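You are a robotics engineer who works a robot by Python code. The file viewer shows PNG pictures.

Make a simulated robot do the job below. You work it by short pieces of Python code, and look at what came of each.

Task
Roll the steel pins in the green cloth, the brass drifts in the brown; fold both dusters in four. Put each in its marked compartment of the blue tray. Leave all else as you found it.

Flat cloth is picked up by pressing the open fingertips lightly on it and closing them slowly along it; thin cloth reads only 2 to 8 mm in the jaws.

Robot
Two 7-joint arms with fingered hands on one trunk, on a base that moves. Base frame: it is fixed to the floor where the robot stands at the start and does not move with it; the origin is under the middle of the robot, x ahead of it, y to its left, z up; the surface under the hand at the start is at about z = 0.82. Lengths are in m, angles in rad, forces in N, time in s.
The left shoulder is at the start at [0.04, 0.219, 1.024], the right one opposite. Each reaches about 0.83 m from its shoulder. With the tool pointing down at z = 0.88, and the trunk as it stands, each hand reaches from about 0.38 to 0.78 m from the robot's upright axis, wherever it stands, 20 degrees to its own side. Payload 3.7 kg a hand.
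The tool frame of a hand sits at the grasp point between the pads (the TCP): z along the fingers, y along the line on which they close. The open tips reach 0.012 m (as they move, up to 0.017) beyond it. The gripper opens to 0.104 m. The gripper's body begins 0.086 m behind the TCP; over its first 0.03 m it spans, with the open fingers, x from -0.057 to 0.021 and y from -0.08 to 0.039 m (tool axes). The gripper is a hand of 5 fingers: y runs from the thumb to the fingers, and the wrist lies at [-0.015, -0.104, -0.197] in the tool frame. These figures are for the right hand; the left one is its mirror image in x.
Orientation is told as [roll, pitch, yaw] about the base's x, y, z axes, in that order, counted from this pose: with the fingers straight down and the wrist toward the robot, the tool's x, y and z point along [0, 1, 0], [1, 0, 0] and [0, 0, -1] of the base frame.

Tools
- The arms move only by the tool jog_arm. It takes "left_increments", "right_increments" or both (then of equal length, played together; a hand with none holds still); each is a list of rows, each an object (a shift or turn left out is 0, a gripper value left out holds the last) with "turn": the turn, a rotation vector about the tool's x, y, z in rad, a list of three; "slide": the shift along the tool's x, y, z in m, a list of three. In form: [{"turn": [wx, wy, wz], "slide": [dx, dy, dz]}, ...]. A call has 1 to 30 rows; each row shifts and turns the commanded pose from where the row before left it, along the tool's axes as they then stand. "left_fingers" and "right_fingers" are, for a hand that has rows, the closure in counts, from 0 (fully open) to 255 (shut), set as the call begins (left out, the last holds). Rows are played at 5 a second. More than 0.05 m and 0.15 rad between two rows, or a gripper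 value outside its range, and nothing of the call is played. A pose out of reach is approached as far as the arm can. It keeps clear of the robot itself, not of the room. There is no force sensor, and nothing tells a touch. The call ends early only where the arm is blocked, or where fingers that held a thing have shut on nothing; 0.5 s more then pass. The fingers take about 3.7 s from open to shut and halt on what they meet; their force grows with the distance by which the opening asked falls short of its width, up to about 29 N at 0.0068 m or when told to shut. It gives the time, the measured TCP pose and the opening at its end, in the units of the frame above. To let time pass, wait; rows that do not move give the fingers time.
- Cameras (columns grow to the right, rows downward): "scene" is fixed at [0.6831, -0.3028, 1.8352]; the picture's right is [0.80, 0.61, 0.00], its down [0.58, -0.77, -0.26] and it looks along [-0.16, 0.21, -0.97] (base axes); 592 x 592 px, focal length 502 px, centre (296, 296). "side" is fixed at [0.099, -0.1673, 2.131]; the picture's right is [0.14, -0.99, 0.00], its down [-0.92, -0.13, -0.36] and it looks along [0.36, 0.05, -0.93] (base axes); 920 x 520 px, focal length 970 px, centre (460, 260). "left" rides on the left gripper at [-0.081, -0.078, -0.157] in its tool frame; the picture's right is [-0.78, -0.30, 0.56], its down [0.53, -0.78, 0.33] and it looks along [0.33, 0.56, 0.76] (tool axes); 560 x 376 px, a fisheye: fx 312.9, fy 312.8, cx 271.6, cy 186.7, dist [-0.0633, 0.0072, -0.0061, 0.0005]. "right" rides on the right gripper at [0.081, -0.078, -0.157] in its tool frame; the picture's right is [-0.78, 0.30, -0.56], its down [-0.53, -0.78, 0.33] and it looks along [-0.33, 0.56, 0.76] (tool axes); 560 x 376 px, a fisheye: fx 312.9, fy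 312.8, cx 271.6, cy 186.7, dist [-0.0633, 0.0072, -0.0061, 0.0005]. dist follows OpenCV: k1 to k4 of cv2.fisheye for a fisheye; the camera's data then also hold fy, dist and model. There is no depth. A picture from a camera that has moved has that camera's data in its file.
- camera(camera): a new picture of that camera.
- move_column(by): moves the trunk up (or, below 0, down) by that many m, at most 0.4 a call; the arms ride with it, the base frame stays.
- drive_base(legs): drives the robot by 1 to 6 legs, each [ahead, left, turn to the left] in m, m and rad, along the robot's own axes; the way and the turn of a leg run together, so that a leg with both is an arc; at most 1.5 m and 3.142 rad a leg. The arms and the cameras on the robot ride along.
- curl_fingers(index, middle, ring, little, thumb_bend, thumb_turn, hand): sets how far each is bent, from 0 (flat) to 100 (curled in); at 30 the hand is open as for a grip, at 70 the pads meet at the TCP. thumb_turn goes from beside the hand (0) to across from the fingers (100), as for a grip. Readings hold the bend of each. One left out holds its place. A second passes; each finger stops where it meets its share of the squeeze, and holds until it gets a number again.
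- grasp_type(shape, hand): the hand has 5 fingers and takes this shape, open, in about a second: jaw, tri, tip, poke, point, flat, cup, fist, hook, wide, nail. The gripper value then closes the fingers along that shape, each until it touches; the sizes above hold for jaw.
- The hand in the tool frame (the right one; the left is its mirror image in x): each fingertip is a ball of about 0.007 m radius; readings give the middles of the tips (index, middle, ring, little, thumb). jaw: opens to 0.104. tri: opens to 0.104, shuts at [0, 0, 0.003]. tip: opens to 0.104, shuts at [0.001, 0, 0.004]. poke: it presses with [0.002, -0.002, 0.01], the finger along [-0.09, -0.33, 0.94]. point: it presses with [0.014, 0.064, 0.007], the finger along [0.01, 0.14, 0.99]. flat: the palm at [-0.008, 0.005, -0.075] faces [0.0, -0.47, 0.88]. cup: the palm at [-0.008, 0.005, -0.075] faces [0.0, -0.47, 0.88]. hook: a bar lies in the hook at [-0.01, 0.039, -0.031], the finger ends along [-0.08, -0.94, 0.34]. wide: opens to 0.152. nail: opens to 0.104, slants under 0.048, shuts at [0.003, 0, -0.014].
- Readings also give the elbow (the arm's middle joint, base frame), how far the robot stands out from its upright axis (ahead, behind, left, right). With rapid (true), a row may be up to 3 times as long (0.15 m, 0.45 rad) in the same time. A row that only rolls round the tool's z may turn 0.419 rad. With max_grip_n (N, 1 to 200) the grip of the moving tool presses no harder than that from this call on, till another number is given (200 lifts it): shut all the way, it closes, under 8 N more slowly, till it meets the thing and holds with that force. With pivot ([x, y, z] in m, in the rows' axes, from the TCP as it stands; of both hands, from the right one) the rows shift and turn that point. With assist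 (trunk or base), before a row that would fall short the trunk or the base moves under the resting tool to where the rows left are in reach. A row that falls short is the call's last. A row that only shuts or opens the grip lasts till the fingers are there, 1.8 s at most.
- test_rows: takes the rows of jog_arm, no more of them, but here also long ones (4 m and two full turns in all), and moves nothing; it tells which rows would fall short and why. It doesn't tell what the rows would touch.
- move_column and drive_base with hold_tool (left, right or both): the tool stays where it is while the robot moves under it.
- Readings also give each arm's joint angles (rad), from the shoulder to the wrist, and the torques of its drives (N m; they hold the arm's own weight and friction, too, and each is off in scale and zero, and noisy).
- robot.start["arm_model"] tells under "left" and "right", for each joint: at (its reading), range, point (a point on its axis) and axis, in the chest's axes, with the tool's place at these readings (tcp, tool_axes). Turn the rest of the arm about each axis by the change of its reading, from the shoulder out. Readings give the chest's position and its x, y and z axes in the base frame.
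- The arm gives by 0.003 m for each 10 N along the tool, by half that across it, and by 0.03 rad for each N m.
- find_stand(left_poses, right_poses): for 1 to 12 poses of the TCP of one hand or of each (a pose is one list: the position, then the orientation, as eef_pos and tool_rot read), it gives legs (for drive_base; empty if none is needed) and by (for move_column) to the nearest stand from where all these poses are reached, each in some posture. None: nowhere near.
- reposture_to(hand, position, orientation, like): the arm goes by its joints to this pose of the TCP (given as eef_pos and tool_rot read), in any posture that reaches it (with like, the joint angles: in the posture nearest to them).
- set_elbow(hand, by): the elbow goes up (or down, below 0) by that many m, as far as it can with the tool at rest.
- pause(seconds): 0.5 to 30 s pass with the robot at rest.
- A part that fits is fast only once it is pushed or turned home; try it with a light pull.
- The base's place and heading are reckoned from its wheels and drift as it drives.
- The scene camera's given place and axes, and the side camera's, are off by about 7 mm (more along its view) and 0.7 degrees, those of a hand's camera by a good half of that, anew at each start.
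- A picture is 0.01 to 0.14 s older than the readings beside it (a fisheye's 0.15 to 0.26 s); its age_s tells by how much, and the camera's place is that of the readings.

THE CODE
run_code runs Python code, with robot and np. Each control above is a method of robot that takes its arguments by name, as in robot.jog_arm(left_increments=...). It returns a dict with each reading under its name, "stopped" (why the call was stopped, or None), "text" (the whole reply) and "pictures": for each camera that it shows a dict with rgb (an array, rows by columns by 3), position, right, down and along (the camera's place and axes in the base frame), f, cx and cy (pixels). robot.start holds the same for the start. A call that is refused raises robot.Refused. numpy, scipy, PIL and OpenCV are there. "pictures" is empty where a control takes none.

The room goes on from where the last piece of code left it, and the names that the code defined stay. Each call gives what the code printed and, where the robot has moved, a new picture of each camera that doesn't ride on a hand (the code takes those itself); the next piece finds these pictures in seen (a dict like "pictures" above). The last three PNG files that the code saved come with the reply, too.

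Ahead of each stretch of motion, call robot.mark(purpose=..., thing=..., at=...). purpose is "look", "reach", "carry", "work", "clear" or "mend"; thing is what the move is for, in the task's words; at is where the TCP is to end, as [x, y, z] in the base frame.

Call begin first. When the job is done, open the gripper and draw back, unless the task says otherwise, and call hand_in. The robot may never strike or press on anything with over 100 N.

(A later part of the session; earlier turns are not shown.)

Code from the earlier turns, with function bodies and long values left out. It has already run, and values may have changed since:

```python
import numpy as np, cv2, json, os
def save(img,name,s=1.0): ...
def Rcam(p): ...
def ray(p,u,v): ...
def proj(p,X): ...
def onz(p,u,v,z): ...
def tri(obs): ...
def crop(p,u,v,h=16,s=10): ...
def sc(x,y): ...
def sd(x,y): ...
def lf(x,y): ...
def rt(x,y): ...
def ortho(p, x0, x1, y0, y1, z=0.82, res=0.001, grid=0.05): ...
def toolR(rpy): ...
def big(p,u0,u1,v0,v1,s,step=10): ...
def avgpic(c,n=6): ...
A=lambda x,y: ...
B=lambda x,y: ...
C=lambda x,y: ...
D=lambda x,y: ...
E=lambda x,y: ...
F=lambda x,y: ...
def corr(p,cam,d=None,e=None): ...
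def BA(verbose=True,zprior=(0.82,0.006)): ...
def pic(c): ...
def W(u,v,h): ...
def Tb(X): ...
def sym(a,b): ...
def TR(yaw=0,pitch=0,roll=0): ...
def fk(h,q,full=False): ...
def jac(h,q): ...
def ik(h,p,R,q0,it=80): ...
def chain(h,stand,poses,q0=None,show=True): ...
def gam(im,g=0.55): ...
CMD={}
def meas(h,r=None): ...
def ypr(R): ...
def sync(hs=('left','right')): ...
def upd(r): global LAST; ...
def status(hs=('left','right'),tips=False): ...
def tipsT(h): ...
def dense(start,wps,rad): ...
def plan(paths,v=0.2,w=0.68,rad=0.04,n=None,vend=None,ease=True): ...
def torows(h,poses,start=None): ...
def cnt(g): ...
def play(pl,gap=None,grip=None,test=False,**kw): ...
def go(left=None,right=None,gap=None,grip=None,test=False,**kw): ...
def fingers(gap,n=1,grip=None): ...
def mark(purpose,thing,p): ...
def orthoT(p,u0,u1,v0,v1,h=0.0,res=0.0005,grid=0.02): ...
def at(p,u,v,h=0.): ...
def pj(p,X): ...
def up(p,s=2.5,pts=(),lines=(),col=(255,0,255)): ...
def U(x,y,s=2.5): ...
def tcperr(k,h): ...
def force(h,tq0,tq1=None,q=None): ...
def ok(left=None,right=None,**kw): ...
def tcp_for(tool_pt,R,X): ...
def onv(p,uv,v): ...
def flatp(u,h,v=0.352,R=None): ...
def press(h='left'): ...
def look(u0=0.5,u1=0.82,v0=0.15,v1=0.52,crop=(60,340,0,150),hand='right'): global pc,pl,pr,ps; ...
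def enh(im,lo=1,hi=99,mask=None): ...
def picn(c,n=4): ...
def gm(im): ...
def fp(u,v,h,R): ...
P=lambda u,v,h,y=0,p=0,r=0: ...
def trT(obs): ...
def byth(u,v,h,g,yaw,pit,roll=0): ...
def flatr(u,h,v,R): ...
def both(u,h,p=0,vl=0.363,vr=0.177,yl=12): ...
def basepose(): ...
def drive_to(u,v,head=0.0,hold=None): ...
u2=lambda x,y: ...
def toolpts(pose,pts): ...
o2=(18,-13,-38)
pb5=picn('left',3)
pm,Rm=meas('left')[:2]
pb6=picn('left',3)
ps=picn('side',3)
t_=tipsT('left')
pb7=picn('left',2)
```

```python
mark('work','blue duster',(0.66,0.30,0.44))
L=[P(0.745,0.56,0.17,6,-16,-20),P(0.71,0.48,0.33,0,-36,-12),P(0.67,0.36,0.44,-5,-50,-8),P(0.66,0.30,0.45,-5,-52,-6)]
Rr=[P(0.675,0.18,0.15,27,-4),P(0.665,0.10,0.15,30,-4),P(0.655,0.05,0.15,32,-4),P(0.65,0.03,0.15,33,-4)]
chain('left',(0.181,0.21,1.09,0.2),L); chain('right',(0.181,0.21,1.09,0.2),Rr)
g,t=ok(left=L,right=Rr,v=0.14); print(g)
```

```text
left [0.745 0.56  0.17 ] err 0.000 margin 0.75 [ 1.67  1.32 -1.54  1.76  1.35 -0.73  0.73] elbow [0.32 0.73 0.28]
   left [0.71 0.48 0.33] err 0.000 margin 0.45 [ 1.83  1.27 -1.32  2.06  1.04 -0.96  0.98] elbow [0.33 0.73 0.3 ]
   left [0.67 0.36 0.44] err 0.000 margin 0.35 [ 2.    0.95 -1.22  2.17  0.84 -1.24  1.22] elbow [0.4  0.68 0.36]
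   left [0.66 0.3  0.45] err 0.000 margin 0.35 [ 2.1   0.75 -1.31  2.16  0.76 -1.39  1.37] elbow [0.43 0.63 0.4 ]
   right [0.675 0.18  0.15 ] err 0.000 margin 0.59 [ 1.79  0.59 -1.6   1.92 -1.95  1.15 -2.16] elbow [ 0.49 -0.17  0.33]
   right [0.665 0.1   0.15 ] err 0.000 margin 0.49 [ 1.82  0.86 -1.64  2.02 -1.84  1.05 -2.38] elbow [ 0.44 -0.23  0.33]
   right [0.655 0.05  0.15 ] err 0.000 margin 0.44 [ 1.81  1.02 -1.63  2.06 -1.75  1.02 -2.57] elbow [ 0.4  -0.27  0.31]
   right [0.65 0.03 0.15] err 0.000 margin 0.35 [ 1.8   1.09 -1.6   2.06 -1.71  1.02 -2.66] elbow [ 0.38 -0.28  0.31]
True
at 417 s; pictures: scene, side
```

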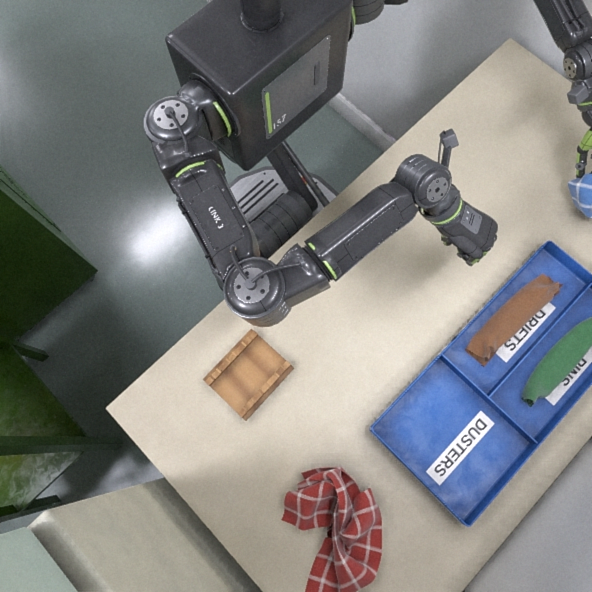

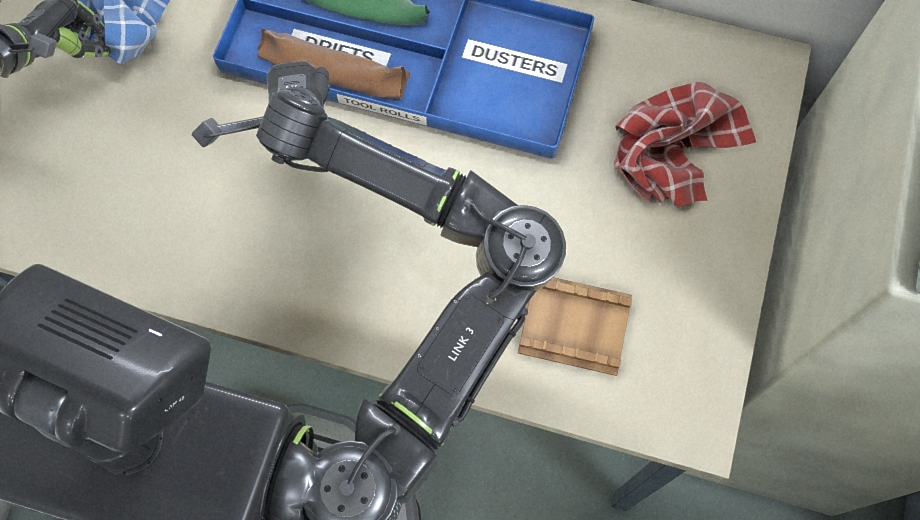

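```python
print(go(left=L,right=Rr,v=0.14))
status(); t_=tipsT('left'); print('tip dist',np.linalg.norm(t_[0]-t_[4]))
pl=pic('left'); pr=pic('right')
save(np.hstack([gam(pl['rgb'],0.8),gam(pr['rgb'],0.8)]),'a.png',1.6)
```

```text
True
t 421.8 base [0.181 0.21 ] head 0.2 chest z 1.092
  left [0.6607 0.3    0.45  ] [ -5.1 -52.1  -6.1] meas-cmd mm [ 0.7 -0.   0. ] gap 0.0036 bend [70.0, 100.0, 100.0, 100.0, 69.0, 100.0] 
      elbow [0.4  0.64 0.43] q [2.313, 0.782, -1.548, 2.173, 0.803, -1.274, 1.491] tq [13.44, -3.5, 5.61, -0.56, -1.28, 0.43, -0.09]
  right [0.6498 0.029  0.1498] [33. -4. -0.] meas-cmd mm [-0.2 -1.  -0.2] gap 0.0372 bend [56.0, 93.0, 95.0, 96.0, 56.0, 100.0] 
      elbow [ 0.39 -0.28  0.27] q [1.539, 1.08, -1.292, 2.077, -1.77, 1.148, -2.676] tq [11.81, 1.01, 6.98, -0.83, -0.32, -0.72, 0.02]
tip dist 0.013529966740535602
at 422 s; pictures: scene, side, a.png
```

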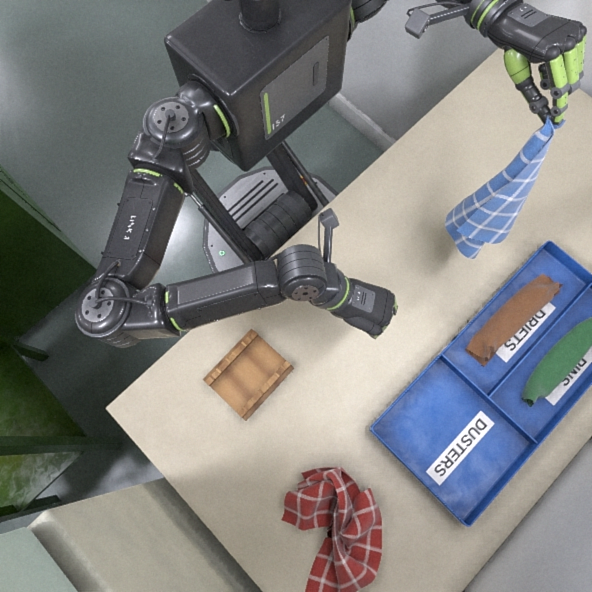

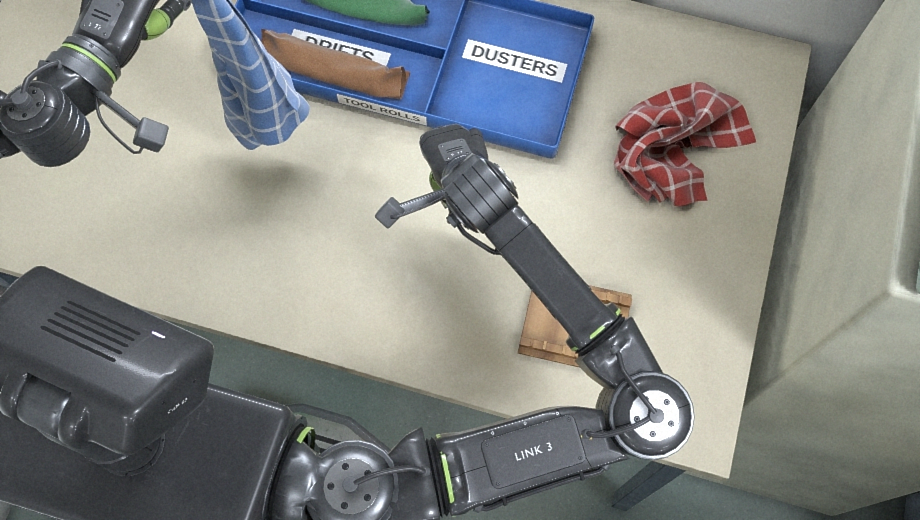

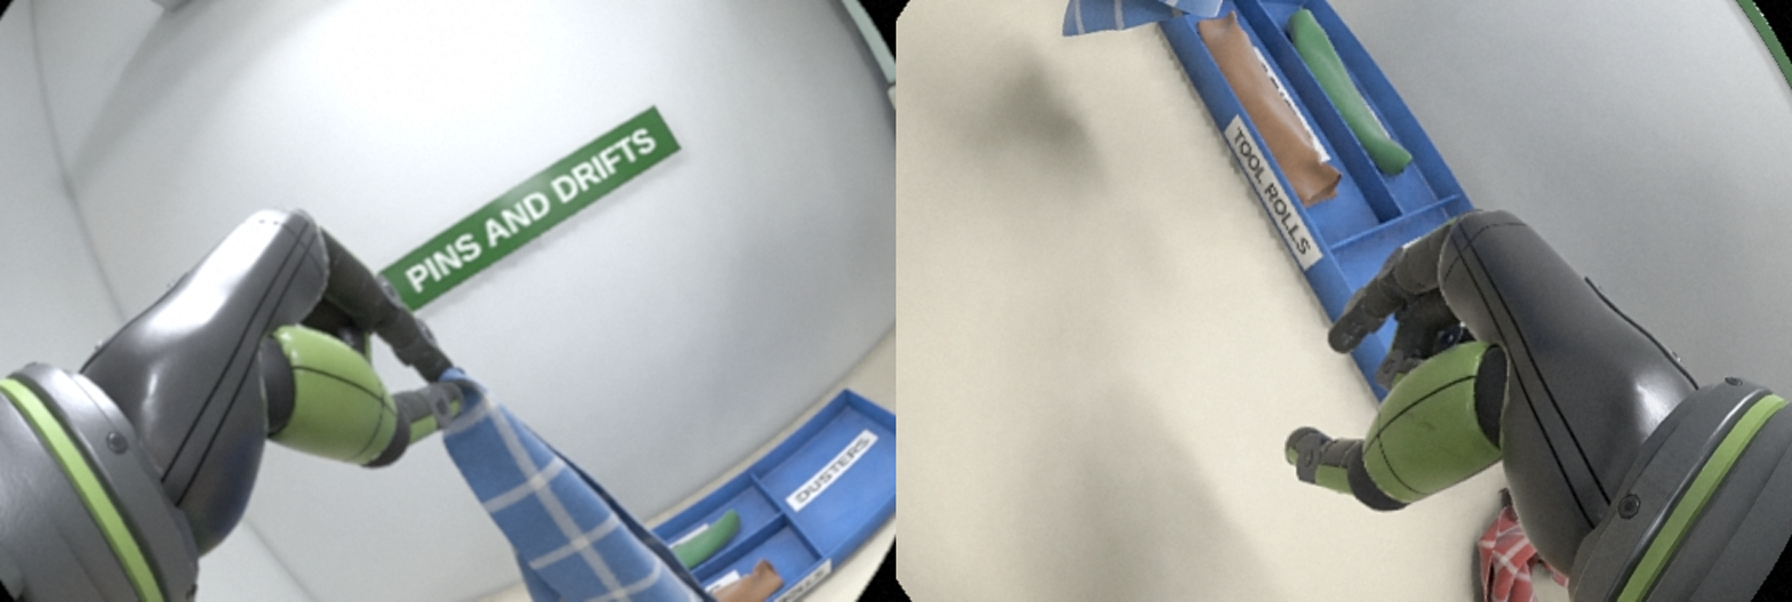

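```python
ps=picn('side',4); pc=picn('scene',4); pr=picn('right',3)
save(big(ps,175,325,0,165,6,10),'a.png')
save(big(pc,435,575,105,270,6,10),'b.png')
save(big(pr,90,230,0,50,8,10),'c.png')
```

```text
at 426 s; pictures: a.png, b.png, c.png
```

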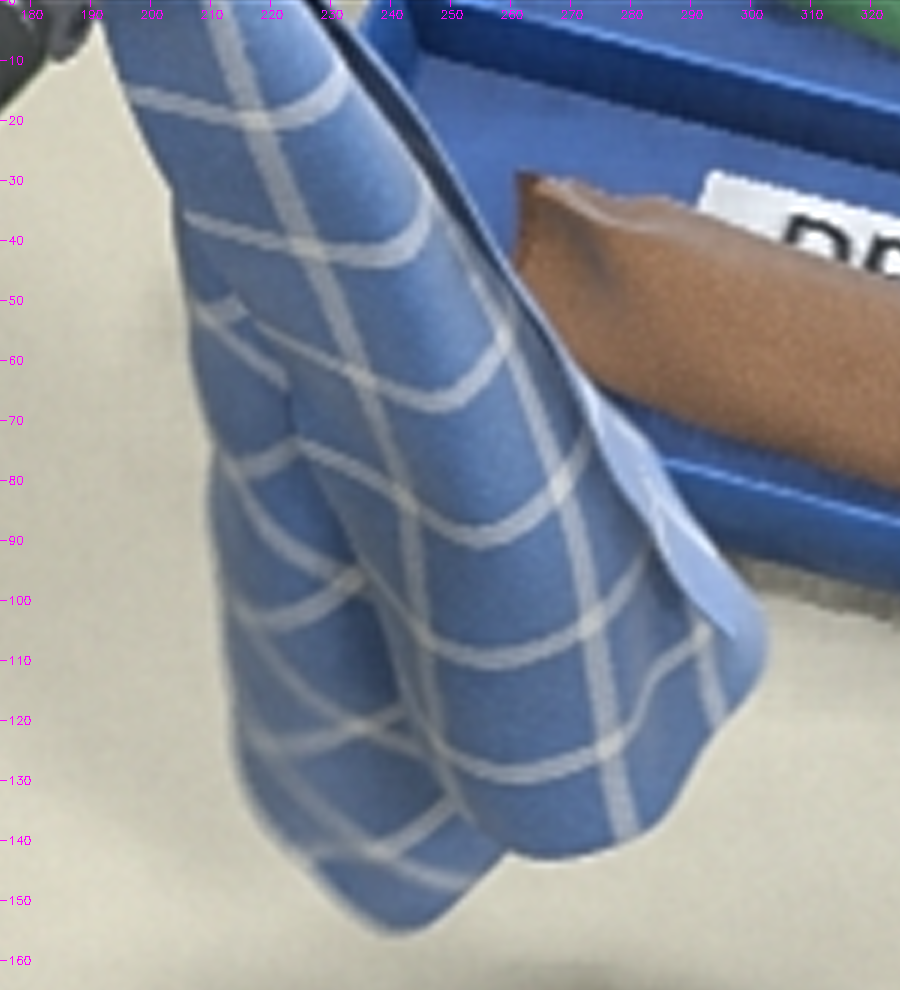

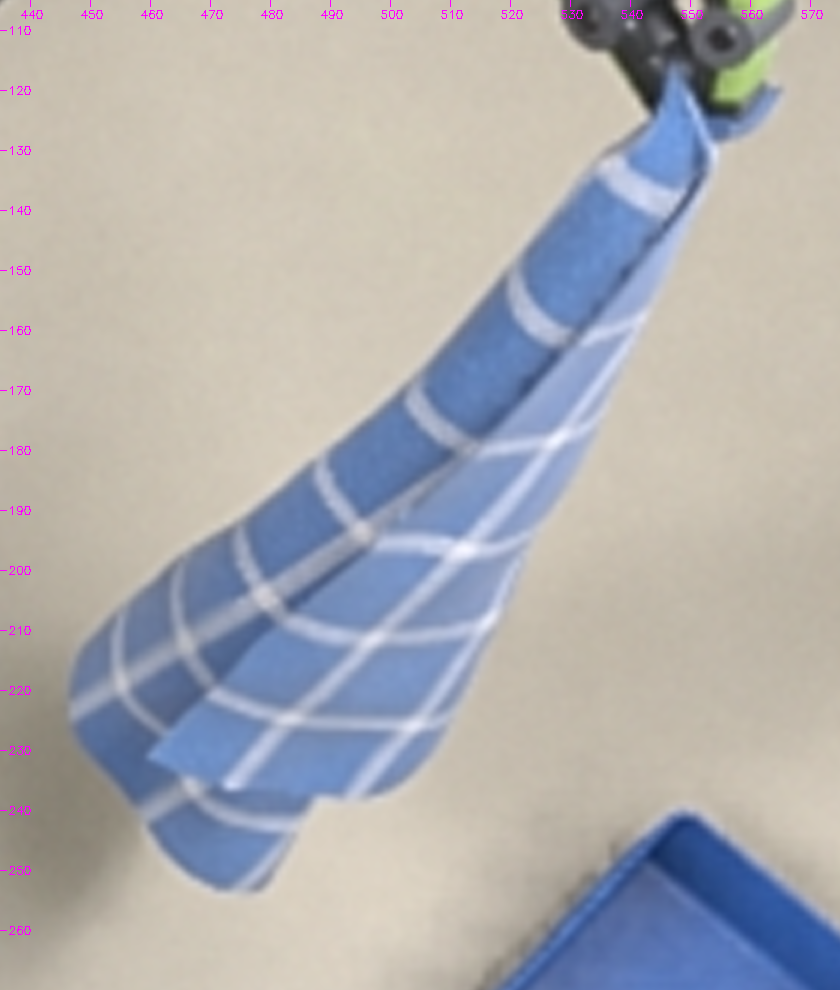

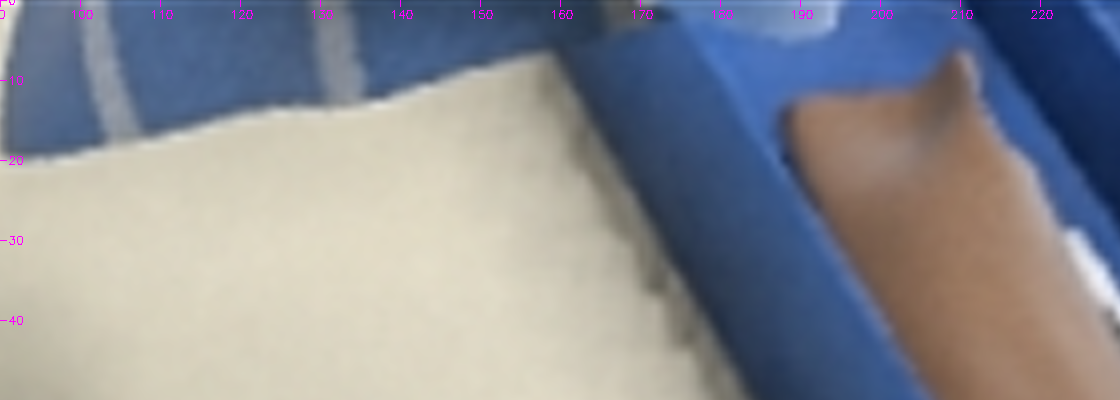

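```python
c2=trT([(pc,(459.5,231)),(ps,(297.5,106.5))]); print('corner',c2, np.linalg.norm(c2-meas('left')[0]))
print('pj',pj(pc,c2),pj(ps,c2),pj(pr,c2))
print('pinch',pj(pc,meas('left')[0]))
print('low stripe A',trT([(pc,(446.5,224)),(ps,(279,139.5))]),'x',trT([(pc,(455,219)),(ps,(276.5,124.5))]),trT([(pc,(465.5,212.5)),(ps,(273.5,104))]),trT([(pc,(479,205)),(ps,(269,82))]),trT([(pc,(495,193.5)),(ps,(259,57))]))
print('low stripe B',trT([(pc,(458.5,241.5)),(ps,(294.5,120))]),trT([(pc,(466.5,236.5)),(ps,(291.5,106))]))
pc2=pic('scene'); ps2=pic('side')
save(np.hstack([np.array(big(pc2,435,535,180,270,7,10)),np.array(big(ps2,230,330,70,160,7,10))]),'a.png')
save(big(pic('left'),250,420,220,376,6,10),'b.png')
```

```text
corner [0.6653 0.2219 0.2153] 0.24738964627710605
pj [459.2994 231.3184] [296.9992 106.3641] [199.2291 -43.025 ]
pinch [551.6157 117.1909]
low stripe A [0.6367 0.2449 0.1633] x [0.6436 0.2462 0.1927] [0.6517 0.2461 0.232 ] [0.6613 0.2492 0.2691] [0.6691 0.2568 0.3094]
low stripe B [0.6739 0.2381 0.1555] [0.6789 0.2398 0.1843]
at 426 s; pictures: a.png, b.png
```

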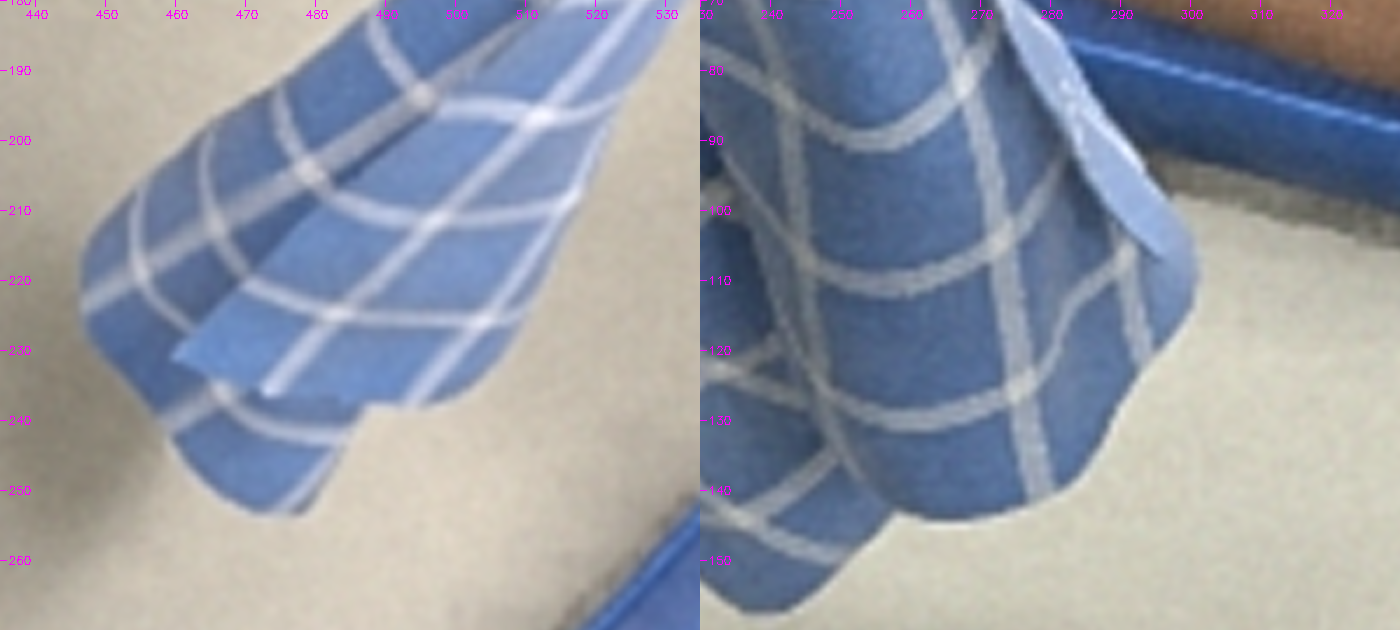

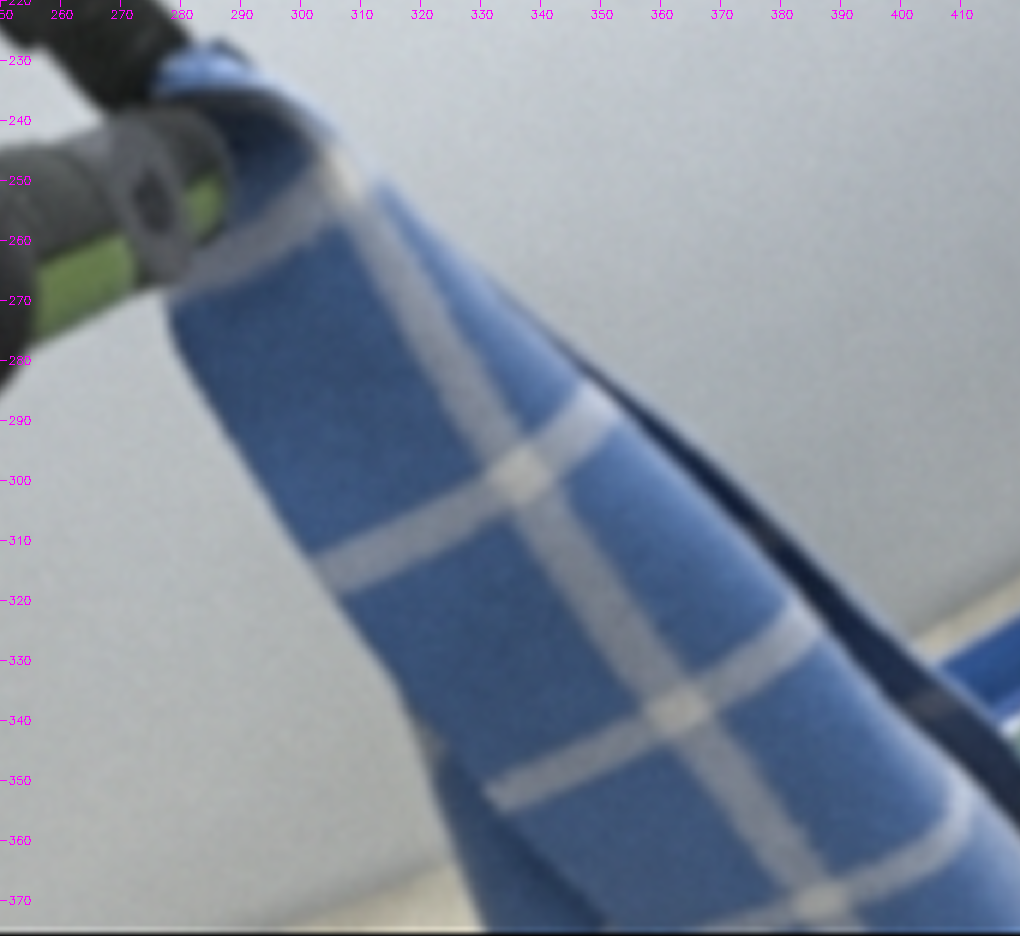

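```python
def ray_pts(p,px,hs): return np.array([at(p,px[0],px[1],h) for h in hs])
hs=np.linspace(0.15,0.36,421)
def on_dist(p,px,K,d):
    X=ray_pts(p,px,hs); dd=np.linalg.norm(X-K,axis=1)-d
    ix=np.where(np.sign(dd[1:])!=np.sign(dd[:-1]))[0]
    if len(ix)==0: ix=[np.argmin(np.abs(dd))]
    return [(np.round(X[i],4),np.round(pj(ps,X[i]),1)) for i in ix]
print('e_low1',on_dist(pc,(473.7,236),c2,0.026))
print('e_low2',on_dist(pc,(494,238),c2,0.063))
print('e_up1',on_dist(pc,(470,221),c2,0.026))
print('e_up2',on_dist(pc,(483.5,207),c2,0.064))
print('e_up3',on_dist(pc,(497,195.5),c2,0.102))
print('x11',on_dist(pc,(483.5,225),c2,0.0368))
print('x12',on_dist(pc,(503.5,226),c2,0.068))
print('x21',on_dist(pc,(497,211.3),c2,0.069))
```

```text
e_low1 [(array([0.6879, 0.2345, 0.212 ]), array([294.1,  90.5])), (array([0.6884, 0.2268, 0.226 ]), array([298.2,  85.9]))]
e_low2 [(array([0.7145, 0.2601, 0.205 ]), array([283.4,  71.4])), (array([0.7146, 0.2324, 0.253 ]), array([297.8,  56.3]))]
e_up1 [(array([0.6659, 0.2478, 0.218 ]), array([277.7,  99.8])), (array([0.667 , 0.2378, 0.2355]), array([283.1,  94. ]))]
e_up2 [(array([0.6651, 0.2861, 0.215 ]), array([249.9,  94.2])), (array([0.6688, 0.2509, 0.272 ]), array([268.6,  74.9]))]
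e_up3 [(array([0.6671, 0.3238, 0.2085]), array([224.1,  88.2])), (array([0.6734, 0.2566, 0.3105]), array([259.7,  53.3]))]
x11 [(array([0.6873, 0.2505, 0.2315]), array([279.7,  79.8]))]
x12 [(array([0.712 , 0.2663, 0.242 ]), array([273.3,  56.3]))]
x21 [(array([0.6873, 0.2849, 0.233 ]), array([254.1,  72.6])), (array([0.6884, 0.2661, 0.263 ]), array([264. ,  62.6]))]
at 426 s; pictures: none, as the robot has not moved
```

```python
def Rside(az,el=0,tw=0):
    a=np.radians(az); e=np.radians(el); t=np.radians(tw)
    z=np.array([np.cos(a)*np.cos(e),np.sin(a)*np.cos(e),np.sin(e)]); y=np.array([np.sin(a),-np.cos(a),0.0]); x=np.cross(y,z)
    y2=y*np.cos(t)+x*np.sin(t); x2=np.cross(y2,z)
    return np.column_stack([x2,y2,z])
from scipy.spatial.transform import Rotation as Rot_, Slerp as Slerp_
def interp(a,b,n):
    s=Slerp_([0,1],Rot_.from_matrix([a[1],b[1]]))
    return [(a[0]+(b[0]-a[0])*k/n,s(k/n).as_matrix()) for k in range(1,n+1)]
print(np.round(CMD['right'][1],2))
stand=(0.181,0.21,1.09,0.2)
for az,el,tw in ((35,0,0),(35,-15,20),(60,-10,20),(75,-10,20)):
    a=np.radians(az)
    tgt=(np.array([0.68,0.225,0.20]),Rside(az,el,tw)); pre=(tgt[0]-0.07*tgt[1][:,2]+np.array([0,0,-0.02]),tgt[1])
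    print(az,el,tw,np.round(ypr(tgt[1]),1))
    chain('right',stand,interp(CMD['right'],pre,4)+[tgt])
```

```text
[[-0.54  0.84  0.06]
 [ 0.84  0.54  0.04]
 [-0.    0.07 -1.  ]]
35 0 0 [-55.   0.  90.]
   right [0.643 0.069 0.158] err 0.000 margin 0.25 [ 1.42  1.18 -1.29  2.26 -2.1   0.86 -2.03] elbow [ 0.36 -0.29  0.26]
   right [0.636 0.107 0.165] err 0.000 margin 0.07 [ 0.67  0.94 -0.66  2.45 -2.69  1.06 -1.53] elbow [ 0.36 -0.26  0.13]
   right [0.629 0.146 0.173] err 0.165 margin 0.00 [ 0.05 -0.1  -0.26  2.51 -2.86  1.17 -2.03] elbow [ 0.26  0.03 -0.04]
   right [0.623 0.185 0.18 ] err 0.232 margin 0.00 [-0.62 -0.4  -0.45  2.45 -2.86  0.52 -2.51] elbow [0.07 0.12 0.02]
   right [0.68  0.225 0.2  ] err 0.265 margin 0.00 [-0.37 -0.4  -0.36  2.29 -2.86  0.6  -2.4 ] elbow [ 0.13  0.12 -0.01]
35 -15 20 [-49.6 -19.3  74.1]
   right [0.644 0.069 0.162] err 0.000 margin 0.25 [ 1.5   1.14 -1.33  2.26 -2.11  0.94 -2.09] elbow [ 0.37 -0.29  0.26]
   right [0.637 0.108 0.174] err 0.000 margin 0.07 [ 1.07  1.03 -1.01  2.45 -2.64  1.11 -1.54] elbow [ 0.38 -0.27  0.2 ]
   right [0.631 0.147 0.186] err 0.135 margin 0.00 [ 1.87  0.76 -2.06  2.51 -2.86  1.49 -0.4 ] elbow [ 0.46 -0.21  0.33]
   right [0.625 0.186 0.198] err 0.000 margin 0.08 [ 2.31 -0.13 -2.47  2.43 -2.61  1.81  0.82] elbow [0.46 0.05 0.47]
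   right [0.68  0.225 0.2  ] err 0.000 margin 0.16 [ 2.22 -0.06 -2.4   2.19 -2.68  1.69  0.6 ] elbow [0.48 0.03 0.45]
60 -10 20 [-26.4 -19.7  79.4]
   right [0.649 0.064 0.161] err 0.000 margin 0.35 [ 1.52  1.17 -1.36  2.16 -1.87  0.83 -2.33] elbow [ 0.36 -0.29  0.27]
   right [0.648 0.098 0.171] err 0.000 margin 0.24 [ 1.19  1.18 -1.14  2.27 -2.28  0.66 -1.81] elbow [ 0.35 -0.29  0.23]
   right [0.647 0.131 0.182] err 0.000 margin 0.15 [ 0.36  0.59 -0.29  2.36 -2.55  0.95 -1.97] elbow [ 0.33 -0.18  0.03]
   right [0.646 0.165 0.192] err 0.000 margin 0.10 [ 0.09 -0.09 -0.14  2.38 -2.76  0.9  -2.25] elbow [ 0.27  0.02 -0.04]
   right [0.68  0.225 0.2  ] err 0.017 margin 0.00 [ 0.16 -0.35 -0.2   2.22 -2.86  0.89 -2.41] elbow [ 0.29  0.1  -0.02]
75 -10 20 [-11.4 -19.7  79.4]
   right [0.653 0.062 0.161] err 0.000 margin 0.43 [ 1.51  1.15 -1.34  2.09 -1.72  0.83 -2.49] elbow [ 0.37 -0.29  0.27]
   right [0.656 0.094 0.171] err 0.000 margin 0.38 [ 1.41  1.19 -1.37  2.13 -1.86  0.5  -2.18] elbow [ 0.36 -0.29  0.25]
   right [0.659 0.126 0.182] err 0.000 margin 0.33 [ 0.77  1.04 -0.78  2.18 -2.23  0.46 -1.84] elbow [ 0.35 -0.27  0.16]
   right [0.662 0.158 0.192] err 0.000 margin 0.32 [ 0.29  0.45 -0.26  2.2  -2.33  0.64 -2.06] elbow [ 0.32 -0.14  0.  ]
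   right [0.68  0.225 0.2  ] err 0.000 margin 0.34 [ 0.36  0.15 -0.32  2.12 -2.52  0.77 -2.13] elbow [ 0.35 -0.05 -0.02]
at 426 s; pictures: none, as the robot has not moved
```

```python
am=robot.start['arm_model']['right']
print([ (j.get('range')) for j in (am['joints'] if 'joints' in am else am) if isinstance(j,dict)] if not isinstance(am,dict) or 'joints' in am else {k:(v if k=='range' else None) for k,v in am.items()})
qf=np.array([1.539,1.08,-1.292,2.077,1.372,-1.148,0.466])
for az,el,tw,tp in ((35,0,0,(0.68,0.225,0.2)),(35,-20,15,(0.68,0.225,0.2)),(60,-10,10,(0.68,0.225,0.2)),(80,-10,10,(0.70,0.25,0.2)),(80,-20,10,(0.70,0.25,0.2))):
    tgt=(np.array(tp),Rside(az,el,tw)); pre=(tgt[0]-0.07*tgt[1][:,2]+np.array([0,0,-0.02]),tgt[1])
    print(az,el,tw,np.round(ypr(tgt[1]),1))
    chain('right',stand,interp(CMD['right'],pre,4)+[tgt],q0=qf)
```

```text
{'at': None, 'range': [[-1.15192, 2.96706], [-0.40143, 2.56563], [-2.56563, 2.56563], [0.03491, 2.51327], [-2.86234, 2.86234], [-2.00713, 2.00713], [-3.00197, 3.00197]], 'point': None, 'axis': None, 'slides': None, 'tcp': None, 'tool_axes': None}
35 0 0 [-55.   0.  90.]
   right [0.643 0.069 0.158] err 0.000 margin 0.25 [ 1.36  1.17 -1.23  2.26  1.04 -0.89  1.09] elbow [ 0.36 -0.29  0.25]
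   right [0.636 0.107 0.165] err 0.000 margin 0.07 [ 0.99  1.09 -1.04  2.45  0.38 -0.97  1.86] elbow [ 0.36 -0.28  0.19]
   right [0.629 0.146 0.173] err 0.000 margin 0.00 [ 0.43  0.58 -0.73  2.51 -0.23 -1.26  1.99] elbow [ 0.35 -0.17  0.03]
   right [0.623 0.185 0.18 ] err 0.000 margin 0.14 [ 0.09  0.01 -0.77  2.37 -0.91 -1.15  2.16] elbow [ 0.26  0.   -0.04]
   right [0.68  0.225 0.2  ] err 0.000 margin 0.34 [ 0.34 -0.06 -0.78  2.15 -0.85 -1.22  2.22] elbow [ 0.34  0.03 -0.02]
35 -20 15 [-49.8 -14.1  69.4]
   right [0.644 0.069 0.163] err 0.000 margin 0.26 [ 1.44  1.11 -1.24  2.26  1.05 -1.02  1.05] elbow [ 0.38 -0.28  0.26]
   right [0.638 0.109 0.177] err 0.000 margin 0.08 [ 1.27  1.03 -1.17  2.43  0.57 -1.16  1.69] elbow [ 0.4  -0.27  0.22]
   right [0.632 0.148 0.19 ] err 0.003 margin 0.00 [ 0.98  0.7  -1.04  2.51  0.09 -1.57  1.99] elbow [ 0.44 -0.2   0.14]
   right [0.626 0.187 0.204] err 0.000 margin 0.08 [ 0.38 -0.01 -0.78  2.44 -0.68 -1.55  1.63] elbow [ 0.35  0.01 -0.02]
   right [0.68  0.225 0.2  ] err 0.000 margin 0.32 [ 0.51 -0.04 -0.79  2.2  -0.64 -1.48  1.75] elbow [0.39 0.02 0.  ]
60 -10 10 [-28.2  -9.8  79.8]
   right [0.649 0.064 0.161] err 0.000 margin 0.36 [ 1.41  1.14 -1.22  2.15  1.27 -0.9   0.83] elbow [ 0.37 -0.29  0.25]
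   right [0.648 0.098 0.171] err 0.000 margin 0.25 [ 1.22  1.16 -1.15  2.27  0.91 -0.71  1.39] elbow [ 0.36 -0.29  0.23]
   right [0.647 0.131 0.182] err 0.000 margin 0.14 [ 0.79  1.01 -0.84  2.37  0.39 -0.8   1.92] elbow [ 0.36 -0.27  0.15]
   right [0.646 0.165 0.192] err 0.000 margin 0.10 [ 0.35  0.51 -0.54  2.41  0.01 -0.96  1.93] elbow [ 0.34 -0.15  0.01]
   right [0.68  0.225 0.2  ] err 0.000 margin 0.27 [ 0.45  0.23 -0.6   2.24 -0.07 -1.01  1.79] elbow [ 0.37 -0.07 -0.  ]
80 -10 10 [-8.2 -9.8 79.8]
   right [0.66  0.068 0.161] err 0.000 margin 0.47 [ 1.42  1.09 -1.22  2.04  1.43 -0.92  0.65] elbow [ 0.38 -0.28  0.25]
   right [0.669 0.106 0.171] err 0.000 margin 0.46 [ 1.27  1.08 -1.16  2.05  1.37 -0.66  0.91] elbow [ 0.38 -0.28  0.23]
   right [0.679 0.144 0.182] err 0.000 margin 0.44 [ 1.07  1.02 -1.08  2.07  1.04 -0.44  1.39] elbow [ 0.39 -0.27  0.19]
   right [0.688 0.182 0.192] err 0.000 margin 0.43 [ 0.67  0.74 -0.72  2.08  0.62 -0.47  1.74] elbow [ 0.38 -0.21  0.09]
   right [0.7  0.25 0.2 ] err 0.000 margin 0.50 [ 0.68  0.45 -0.7   2.01  0.5  -0.64  1.67] elbow [ 0.42 -0.13  0.06]
80 -20 10 [-6.5 -9.4 69.7]
   right [0.66  0.069 0.163] err 0.000 margin 0.47 [ 1.45  1.07 -1.23  2.04  1.4  -0.97  0.67] elbow [ 0.39 -0.28  0.26]
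   right [0.669 0.108 0.177] err 0.000 margin 0.46 [ 1.34  1.05 -1.17  2.05  1.33 -0.78  0.95] elbow [ 0.39 -0.27  0.24]
   right [0.679 0.146 0.19 ] err 0.000 margin 0.43 [ 1.2   0.99 -1.11  2.08  1.07 -0.62  1.37] elbow [ 0.4  -0.26  0.21]
   right [0.689 0.185 0.204] err 0.000 margin 0.41 [ 0.91  0.81 -0.87  2.11  0.69 -0.64  1.77] elbow [ 0.41 -0.23  0.14]
   right [0.7  0.25 0.2 ] err 0.000 margin 0.49 [ 0.87  0.54 -0.83  2.02  0.55 -0.79  1.72] elbow [ 0.44 -0.16  0.1 ]
at 426 s; pictures: none, as the robot has not moved
```

```python
for az,el,tw,tp in ((50,-12,12,(0.68,0.225,0.2)),(60,-12,12,(0.68,0.225,0.2)),(70,-12,12,(0.69,0.235,0.2)),(80,-12,12,(0.69,0.24,0.2)),(80,-25,12,(0.69,0.24,0.2))):
    tgt=(np.array(tp),Rside(az,el,tw)); pre=(tgt[0]-0.06*tgt[1][:,2]+np.array([0,0,-0.025]),tgt[1])
    g,t=ok(right=[pre,(tgt[0]-np.array([0,0,0.01]),tgt[1]),(tgt[0]+np.array([0,0,0.03]),tgt[1])])
    print(az,el,tw,g); print(t[:500] if g else '')
```

```text
right hand would fall short: row 10, 11, 12, 13, 14, 15 (row 10: joint 5 at its end (1 is at the shoulder); short by 0.009 m and 0.105 rad; another posture of the arm reaches the last pose; with assist the robot looks for a place from which the rows are in reach)
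50 -12 12 False

right hand would fall short: row 12, 13, 14, 15 (row 12: the arm would meet the robot's body; short by 0.019 m and 0.035 rad; another posture of the arm reaches the last pose; with assist the robot looks for a place from which the rows are in reach)
60 -12 12 False

70 -12 12 True
every row is in reach
80 -12 12 True
every row is in reach
80 -25 12 True
every row is in reach
at 426 s; pictures: scene, side
```

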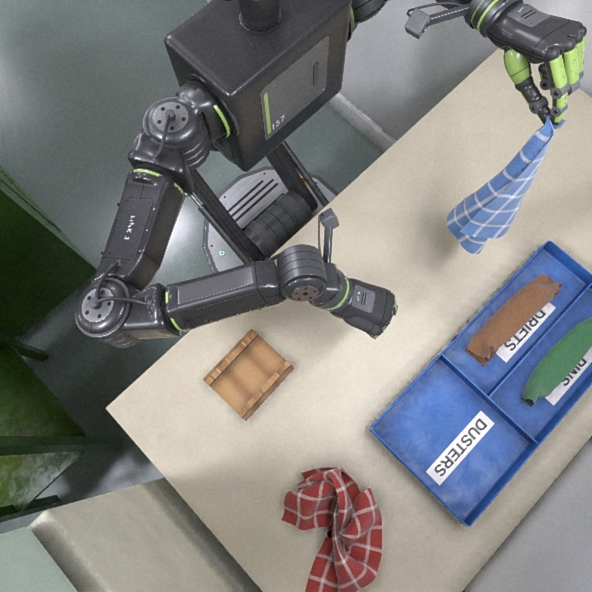

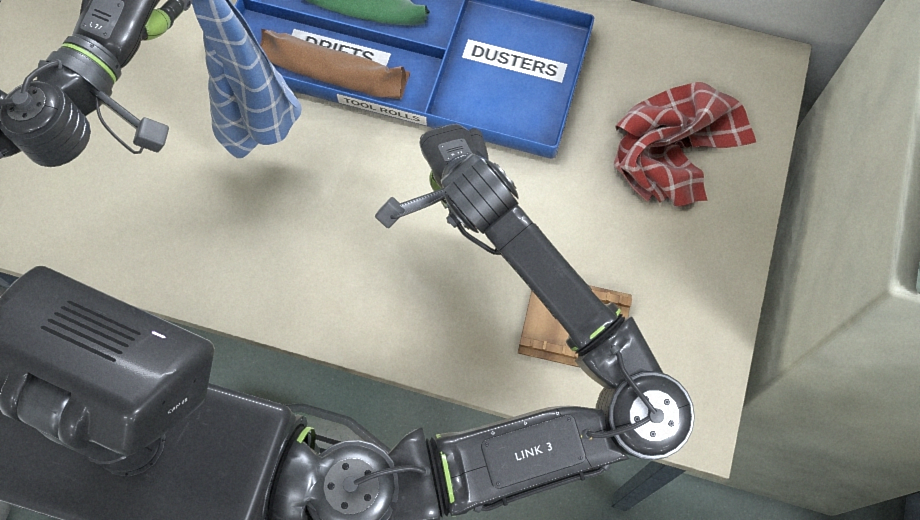

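```python
Lp=P(0.695,0.305,0.45,25,-52,-6)
chain('left',stand,interp(CMD['left'],Lp,2))
for az,el,tw in ((80,-22,10),(84,-26,10)):
    Rg=Rside(az,el,tw); tgt=(np.array([0.74,0.25,0.225]),Rg); pre=(np.array([0.725,0.155,0.205]),Rg)
    chain('right',stand,interp(CMD['right'],pre,5)+[(tgt[0]-np.array([0,0,0.035]),Rg),tgt])
print(ok(left=[Lp],right=[pre]))
```

```text
left [0.678 0.302 0.45 ] err 0.000 margin 0.42 [ 2.32  0.58 -1.59  2.06  0.76 -1.58  1.58] elbow [0.42 0.59 0.46]
   left [0.695 0.305 0.45 ] err 0.000 margin 0.29 [ 2.47  0.37 -1.81  1.9   0.86 -1.72  1.75] elbow [0.41 0.53 0.5 ]
   right [0.665 0.055 0.161] err 0.000 margin 0.46 [ 1.57  1.08 -1.37  2.01 -1.7   0.96 -2.54] elbow [ 0.39 -0.28  0.28]
   right [0.68  0.08  0.172] err 0.000 margin 0.53 [ 1.54  1.07 -1.38  1.98 -1.68  0.79 -2.38] elbow [ 0.39 -0.28  0.27]
   right [0.695 0.105 0.183] err 0.000 margin 0.55 [ 1.49  1.05 -1.39  1.97 -1.75  0.61 -2.15] elbow [ 0.39 -0.27  0.26]
   right [0.71  0.13  0.194] err 0.000 margin 0.55 [ 1.38  1.01 -1.33  1.96 -1.95  0.48 -1.8 ] elbow [ 0.4  -0.27  0.24]
   right [0.725 0.155 0.205] err 0.000 margin 0.55 [ 1.02  0.86 -0.95  1.96 -2.23  0.54 -1.55] elbow [ 0.41 -0.24  0.17]
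   right [0.74 0.25 0.19] err 0.000 margin 0.38 [ 0.87  0.45 -0.77  1.86 -2.48  0.77 -1.62] elbow [ 0.45 -0.13  0.1 ]
   right [0.74  0.25  0.225] err 0.000 margin 0.42 [ 0.96  0.46 -0.77  1.87 -2.44  0.83 -1.59] elbow [ 0.47 -0.13  0.12]
   right [0.665 0.055 0.161] err 0.000 margin 0.44 [ 1.58  1.07 -1.37  2.   -1.69  0.98 -2.56] elbow [ 0.39 -0.28  0.28]
   right [0.68  0.08  0.172] err 0.000 margin 0.55 [ 1.55  1.05 -1.37  1.96 -1.65  0.83 -2.42] elbow [ 0.39 -0.27  0.27]
   right [0.695 0.105 0.183] err 0.000 margin 0.58 [ 1.5   1.03 -1.36  1.93 -1.67  0.67 -2.25] elbow [ 0.4  -0.27  0.26]
   right [0.71  0.13  0.194] err 0.000 margin 0.59 [ 1.45  1.   -1.37  1.92 -1.77  0.51 -1.99] elbow [ 0.41 -0.26  0.25]
   right [0.725 0.155 0.205] err 0.000 margin 0.60 [ 1.28  0.93 -1.23  1.91 -2.03  0.44 -1.65] elbow [ 0.42 -0.25  0.22]
   right [0.74 0.25 0.19] err 0.000 margin 0.53 [ 1.1   0.58 -1.03  1.81 -2.34  0.65 -1.56] elbow [ 0.47 -0.17  0.16]
   right [0.74  0.25  0.225] err 0.000 margin 0.59 [ 1.18  0.57 -1.01  1.81 -2.27  0.71 -1.56] elbow [ 0.48 -0.16  0.18]
(True, 'every row is in reach')
at 426 s; pictures: scene, side
```

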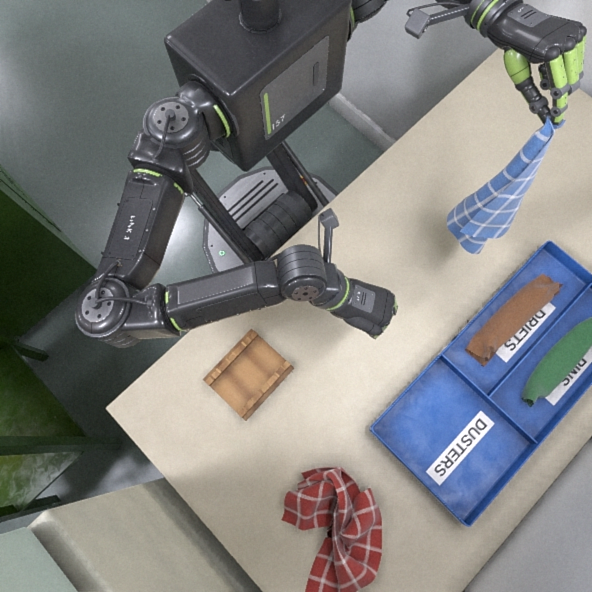

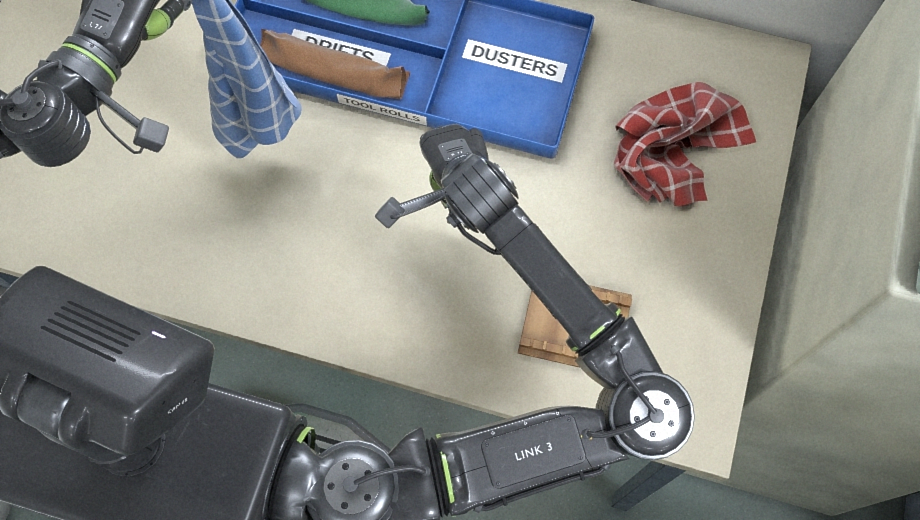

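```python
mark('reach','blue duster',(0.74,0.25,0.225))
print(go(left=[Lp],right=[pre],gap={'right':0.028},v=0.12))
r=robot.pause(seconds=2.0); upd(r)
status(tips=True)
pr=pic('right'); pc=pic('scene'); ps=pic('side')
save(gam(pr['rgb'],0.8),'a.png',2.5)
```

```text
True
t 430.6 base [0.181 0.21 ] head 0.2 chest z 1.092
  left [0.6955 0.3039 0.4499] [ 24.7 -52.   -5.8] meas-cmd mm [ 0.5 -1.1 -0.1] gap 0.0036 bend [70.0, 100.0, 100.0, 100.0, 69.0, 100.0] 
      elbow [0.43 0.53 0.48] q [2.356, 0.396, -1.674, 1.909, 0.77, -1.808, 1.667] tq [15.74, -0.72, 5.18, -0.69, -1.36, 0.13, -0.19]
      tips [[0.7022, 0.3041, 0.4526], [0.647, 0.2975, 0.485], [0.6344, 0.3101, 0.4847], [0.6265, 0.3196, 0.4862], [0.6928, 0.302, 0.443]]
  right [0.7259 0.155  0.2044] [-1.3 -8.9 63.6] meas-cmd mm [ 0.9 -0.  -0.6] gap 0.0293 bend [59.0, 93.0, 95.0, 96.0, 59.0, 100.0] 
      elbow [ 0.42 -0.25  0.21] q [1.208, 0.909, -1.136, 1.918, -2.019, 0.485, -1.695] tq [13.74, 2.43, 7.51, 0.9, -0.2, -1.06, -0.02]
      tips [[0.7472, 0.1587, 0.2059], [0.7191, 0.1092, 0.2168], [0.7171, 0.0939, 0.2052], [0.7174, 0.0829, 0.1977], [0.7046, 0.1575, 0.1993]]
at 431 s; pictures: scene, side, a.png
```

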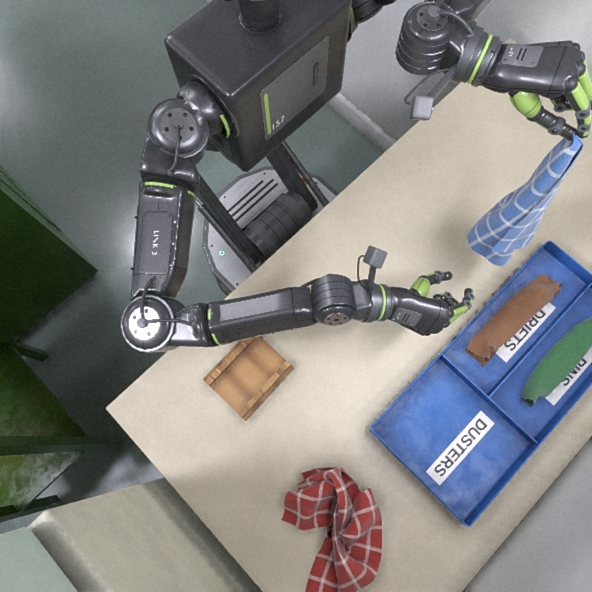

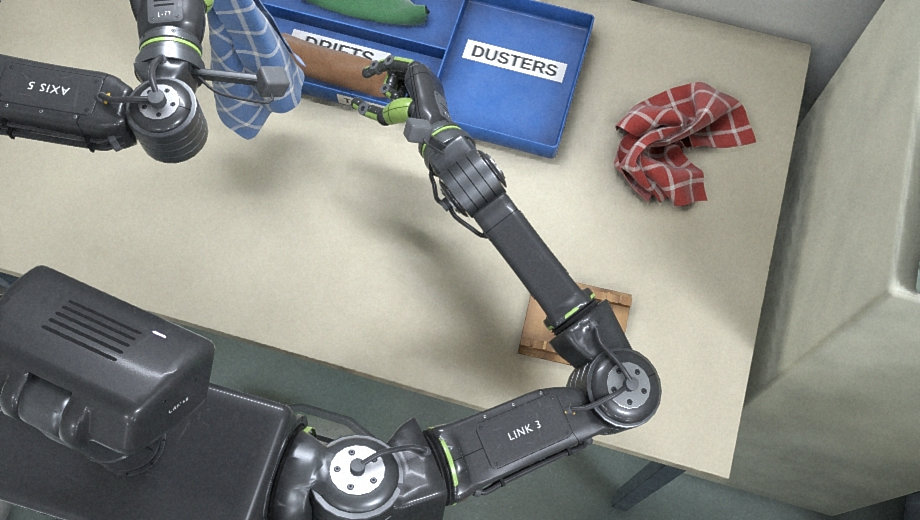

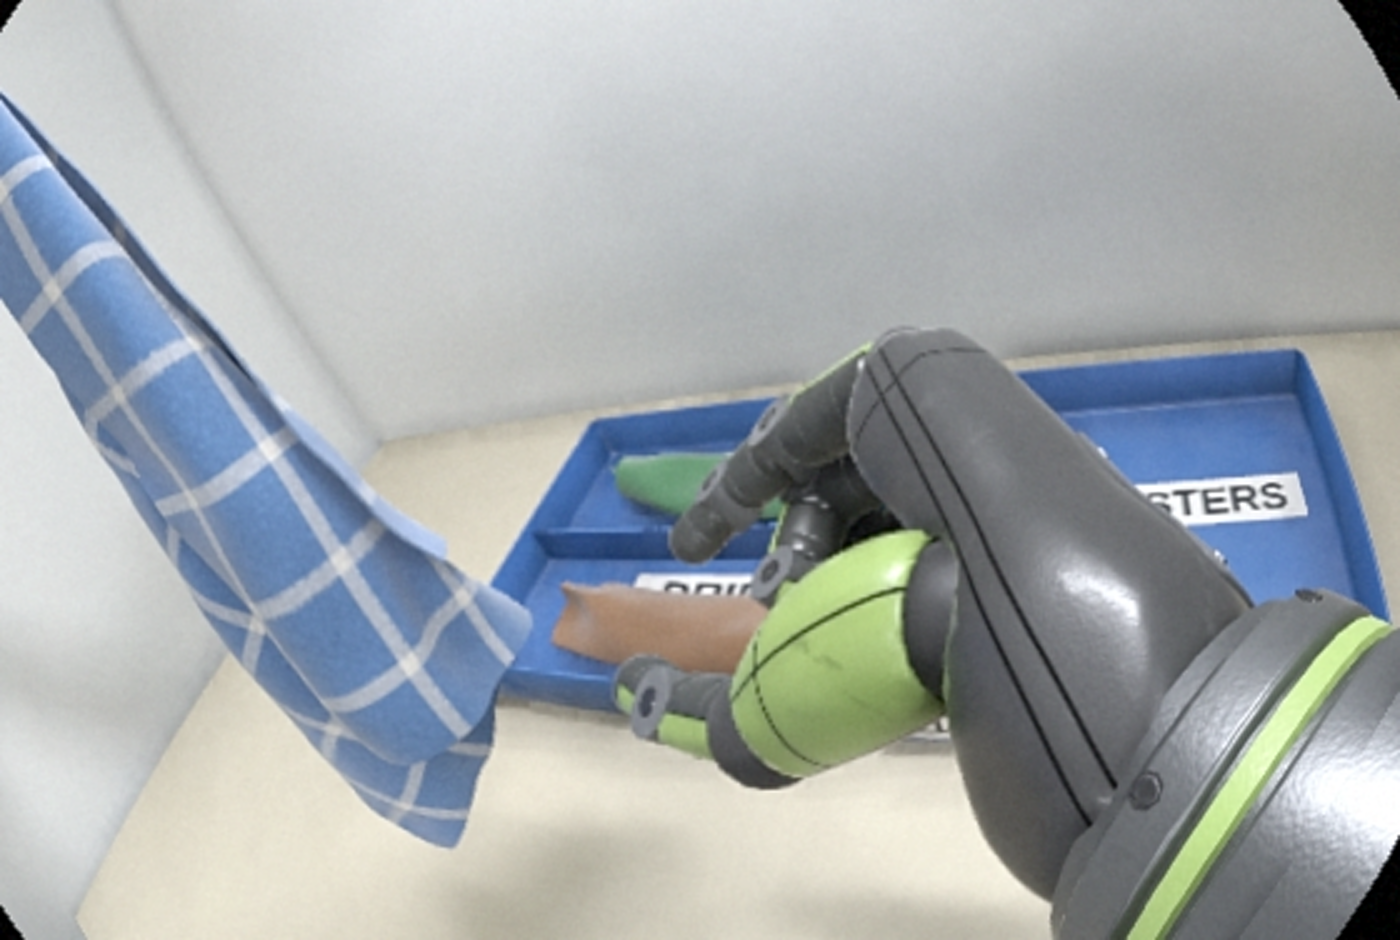

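```python
import time
time.sleep(3.0)
pr=picn('right',3); pc=picn('scene',3); ps=picn('side',3)
save(big(pr,60,300,110,350,4,10),'a.png')
save(big(pc,430,560,170,320,7,10),'b.png')
save(big(ps,220,400,10,150,7,10),'c.png')
```

```text
at 431 s; pictures: a.png, b.png, c.png
```

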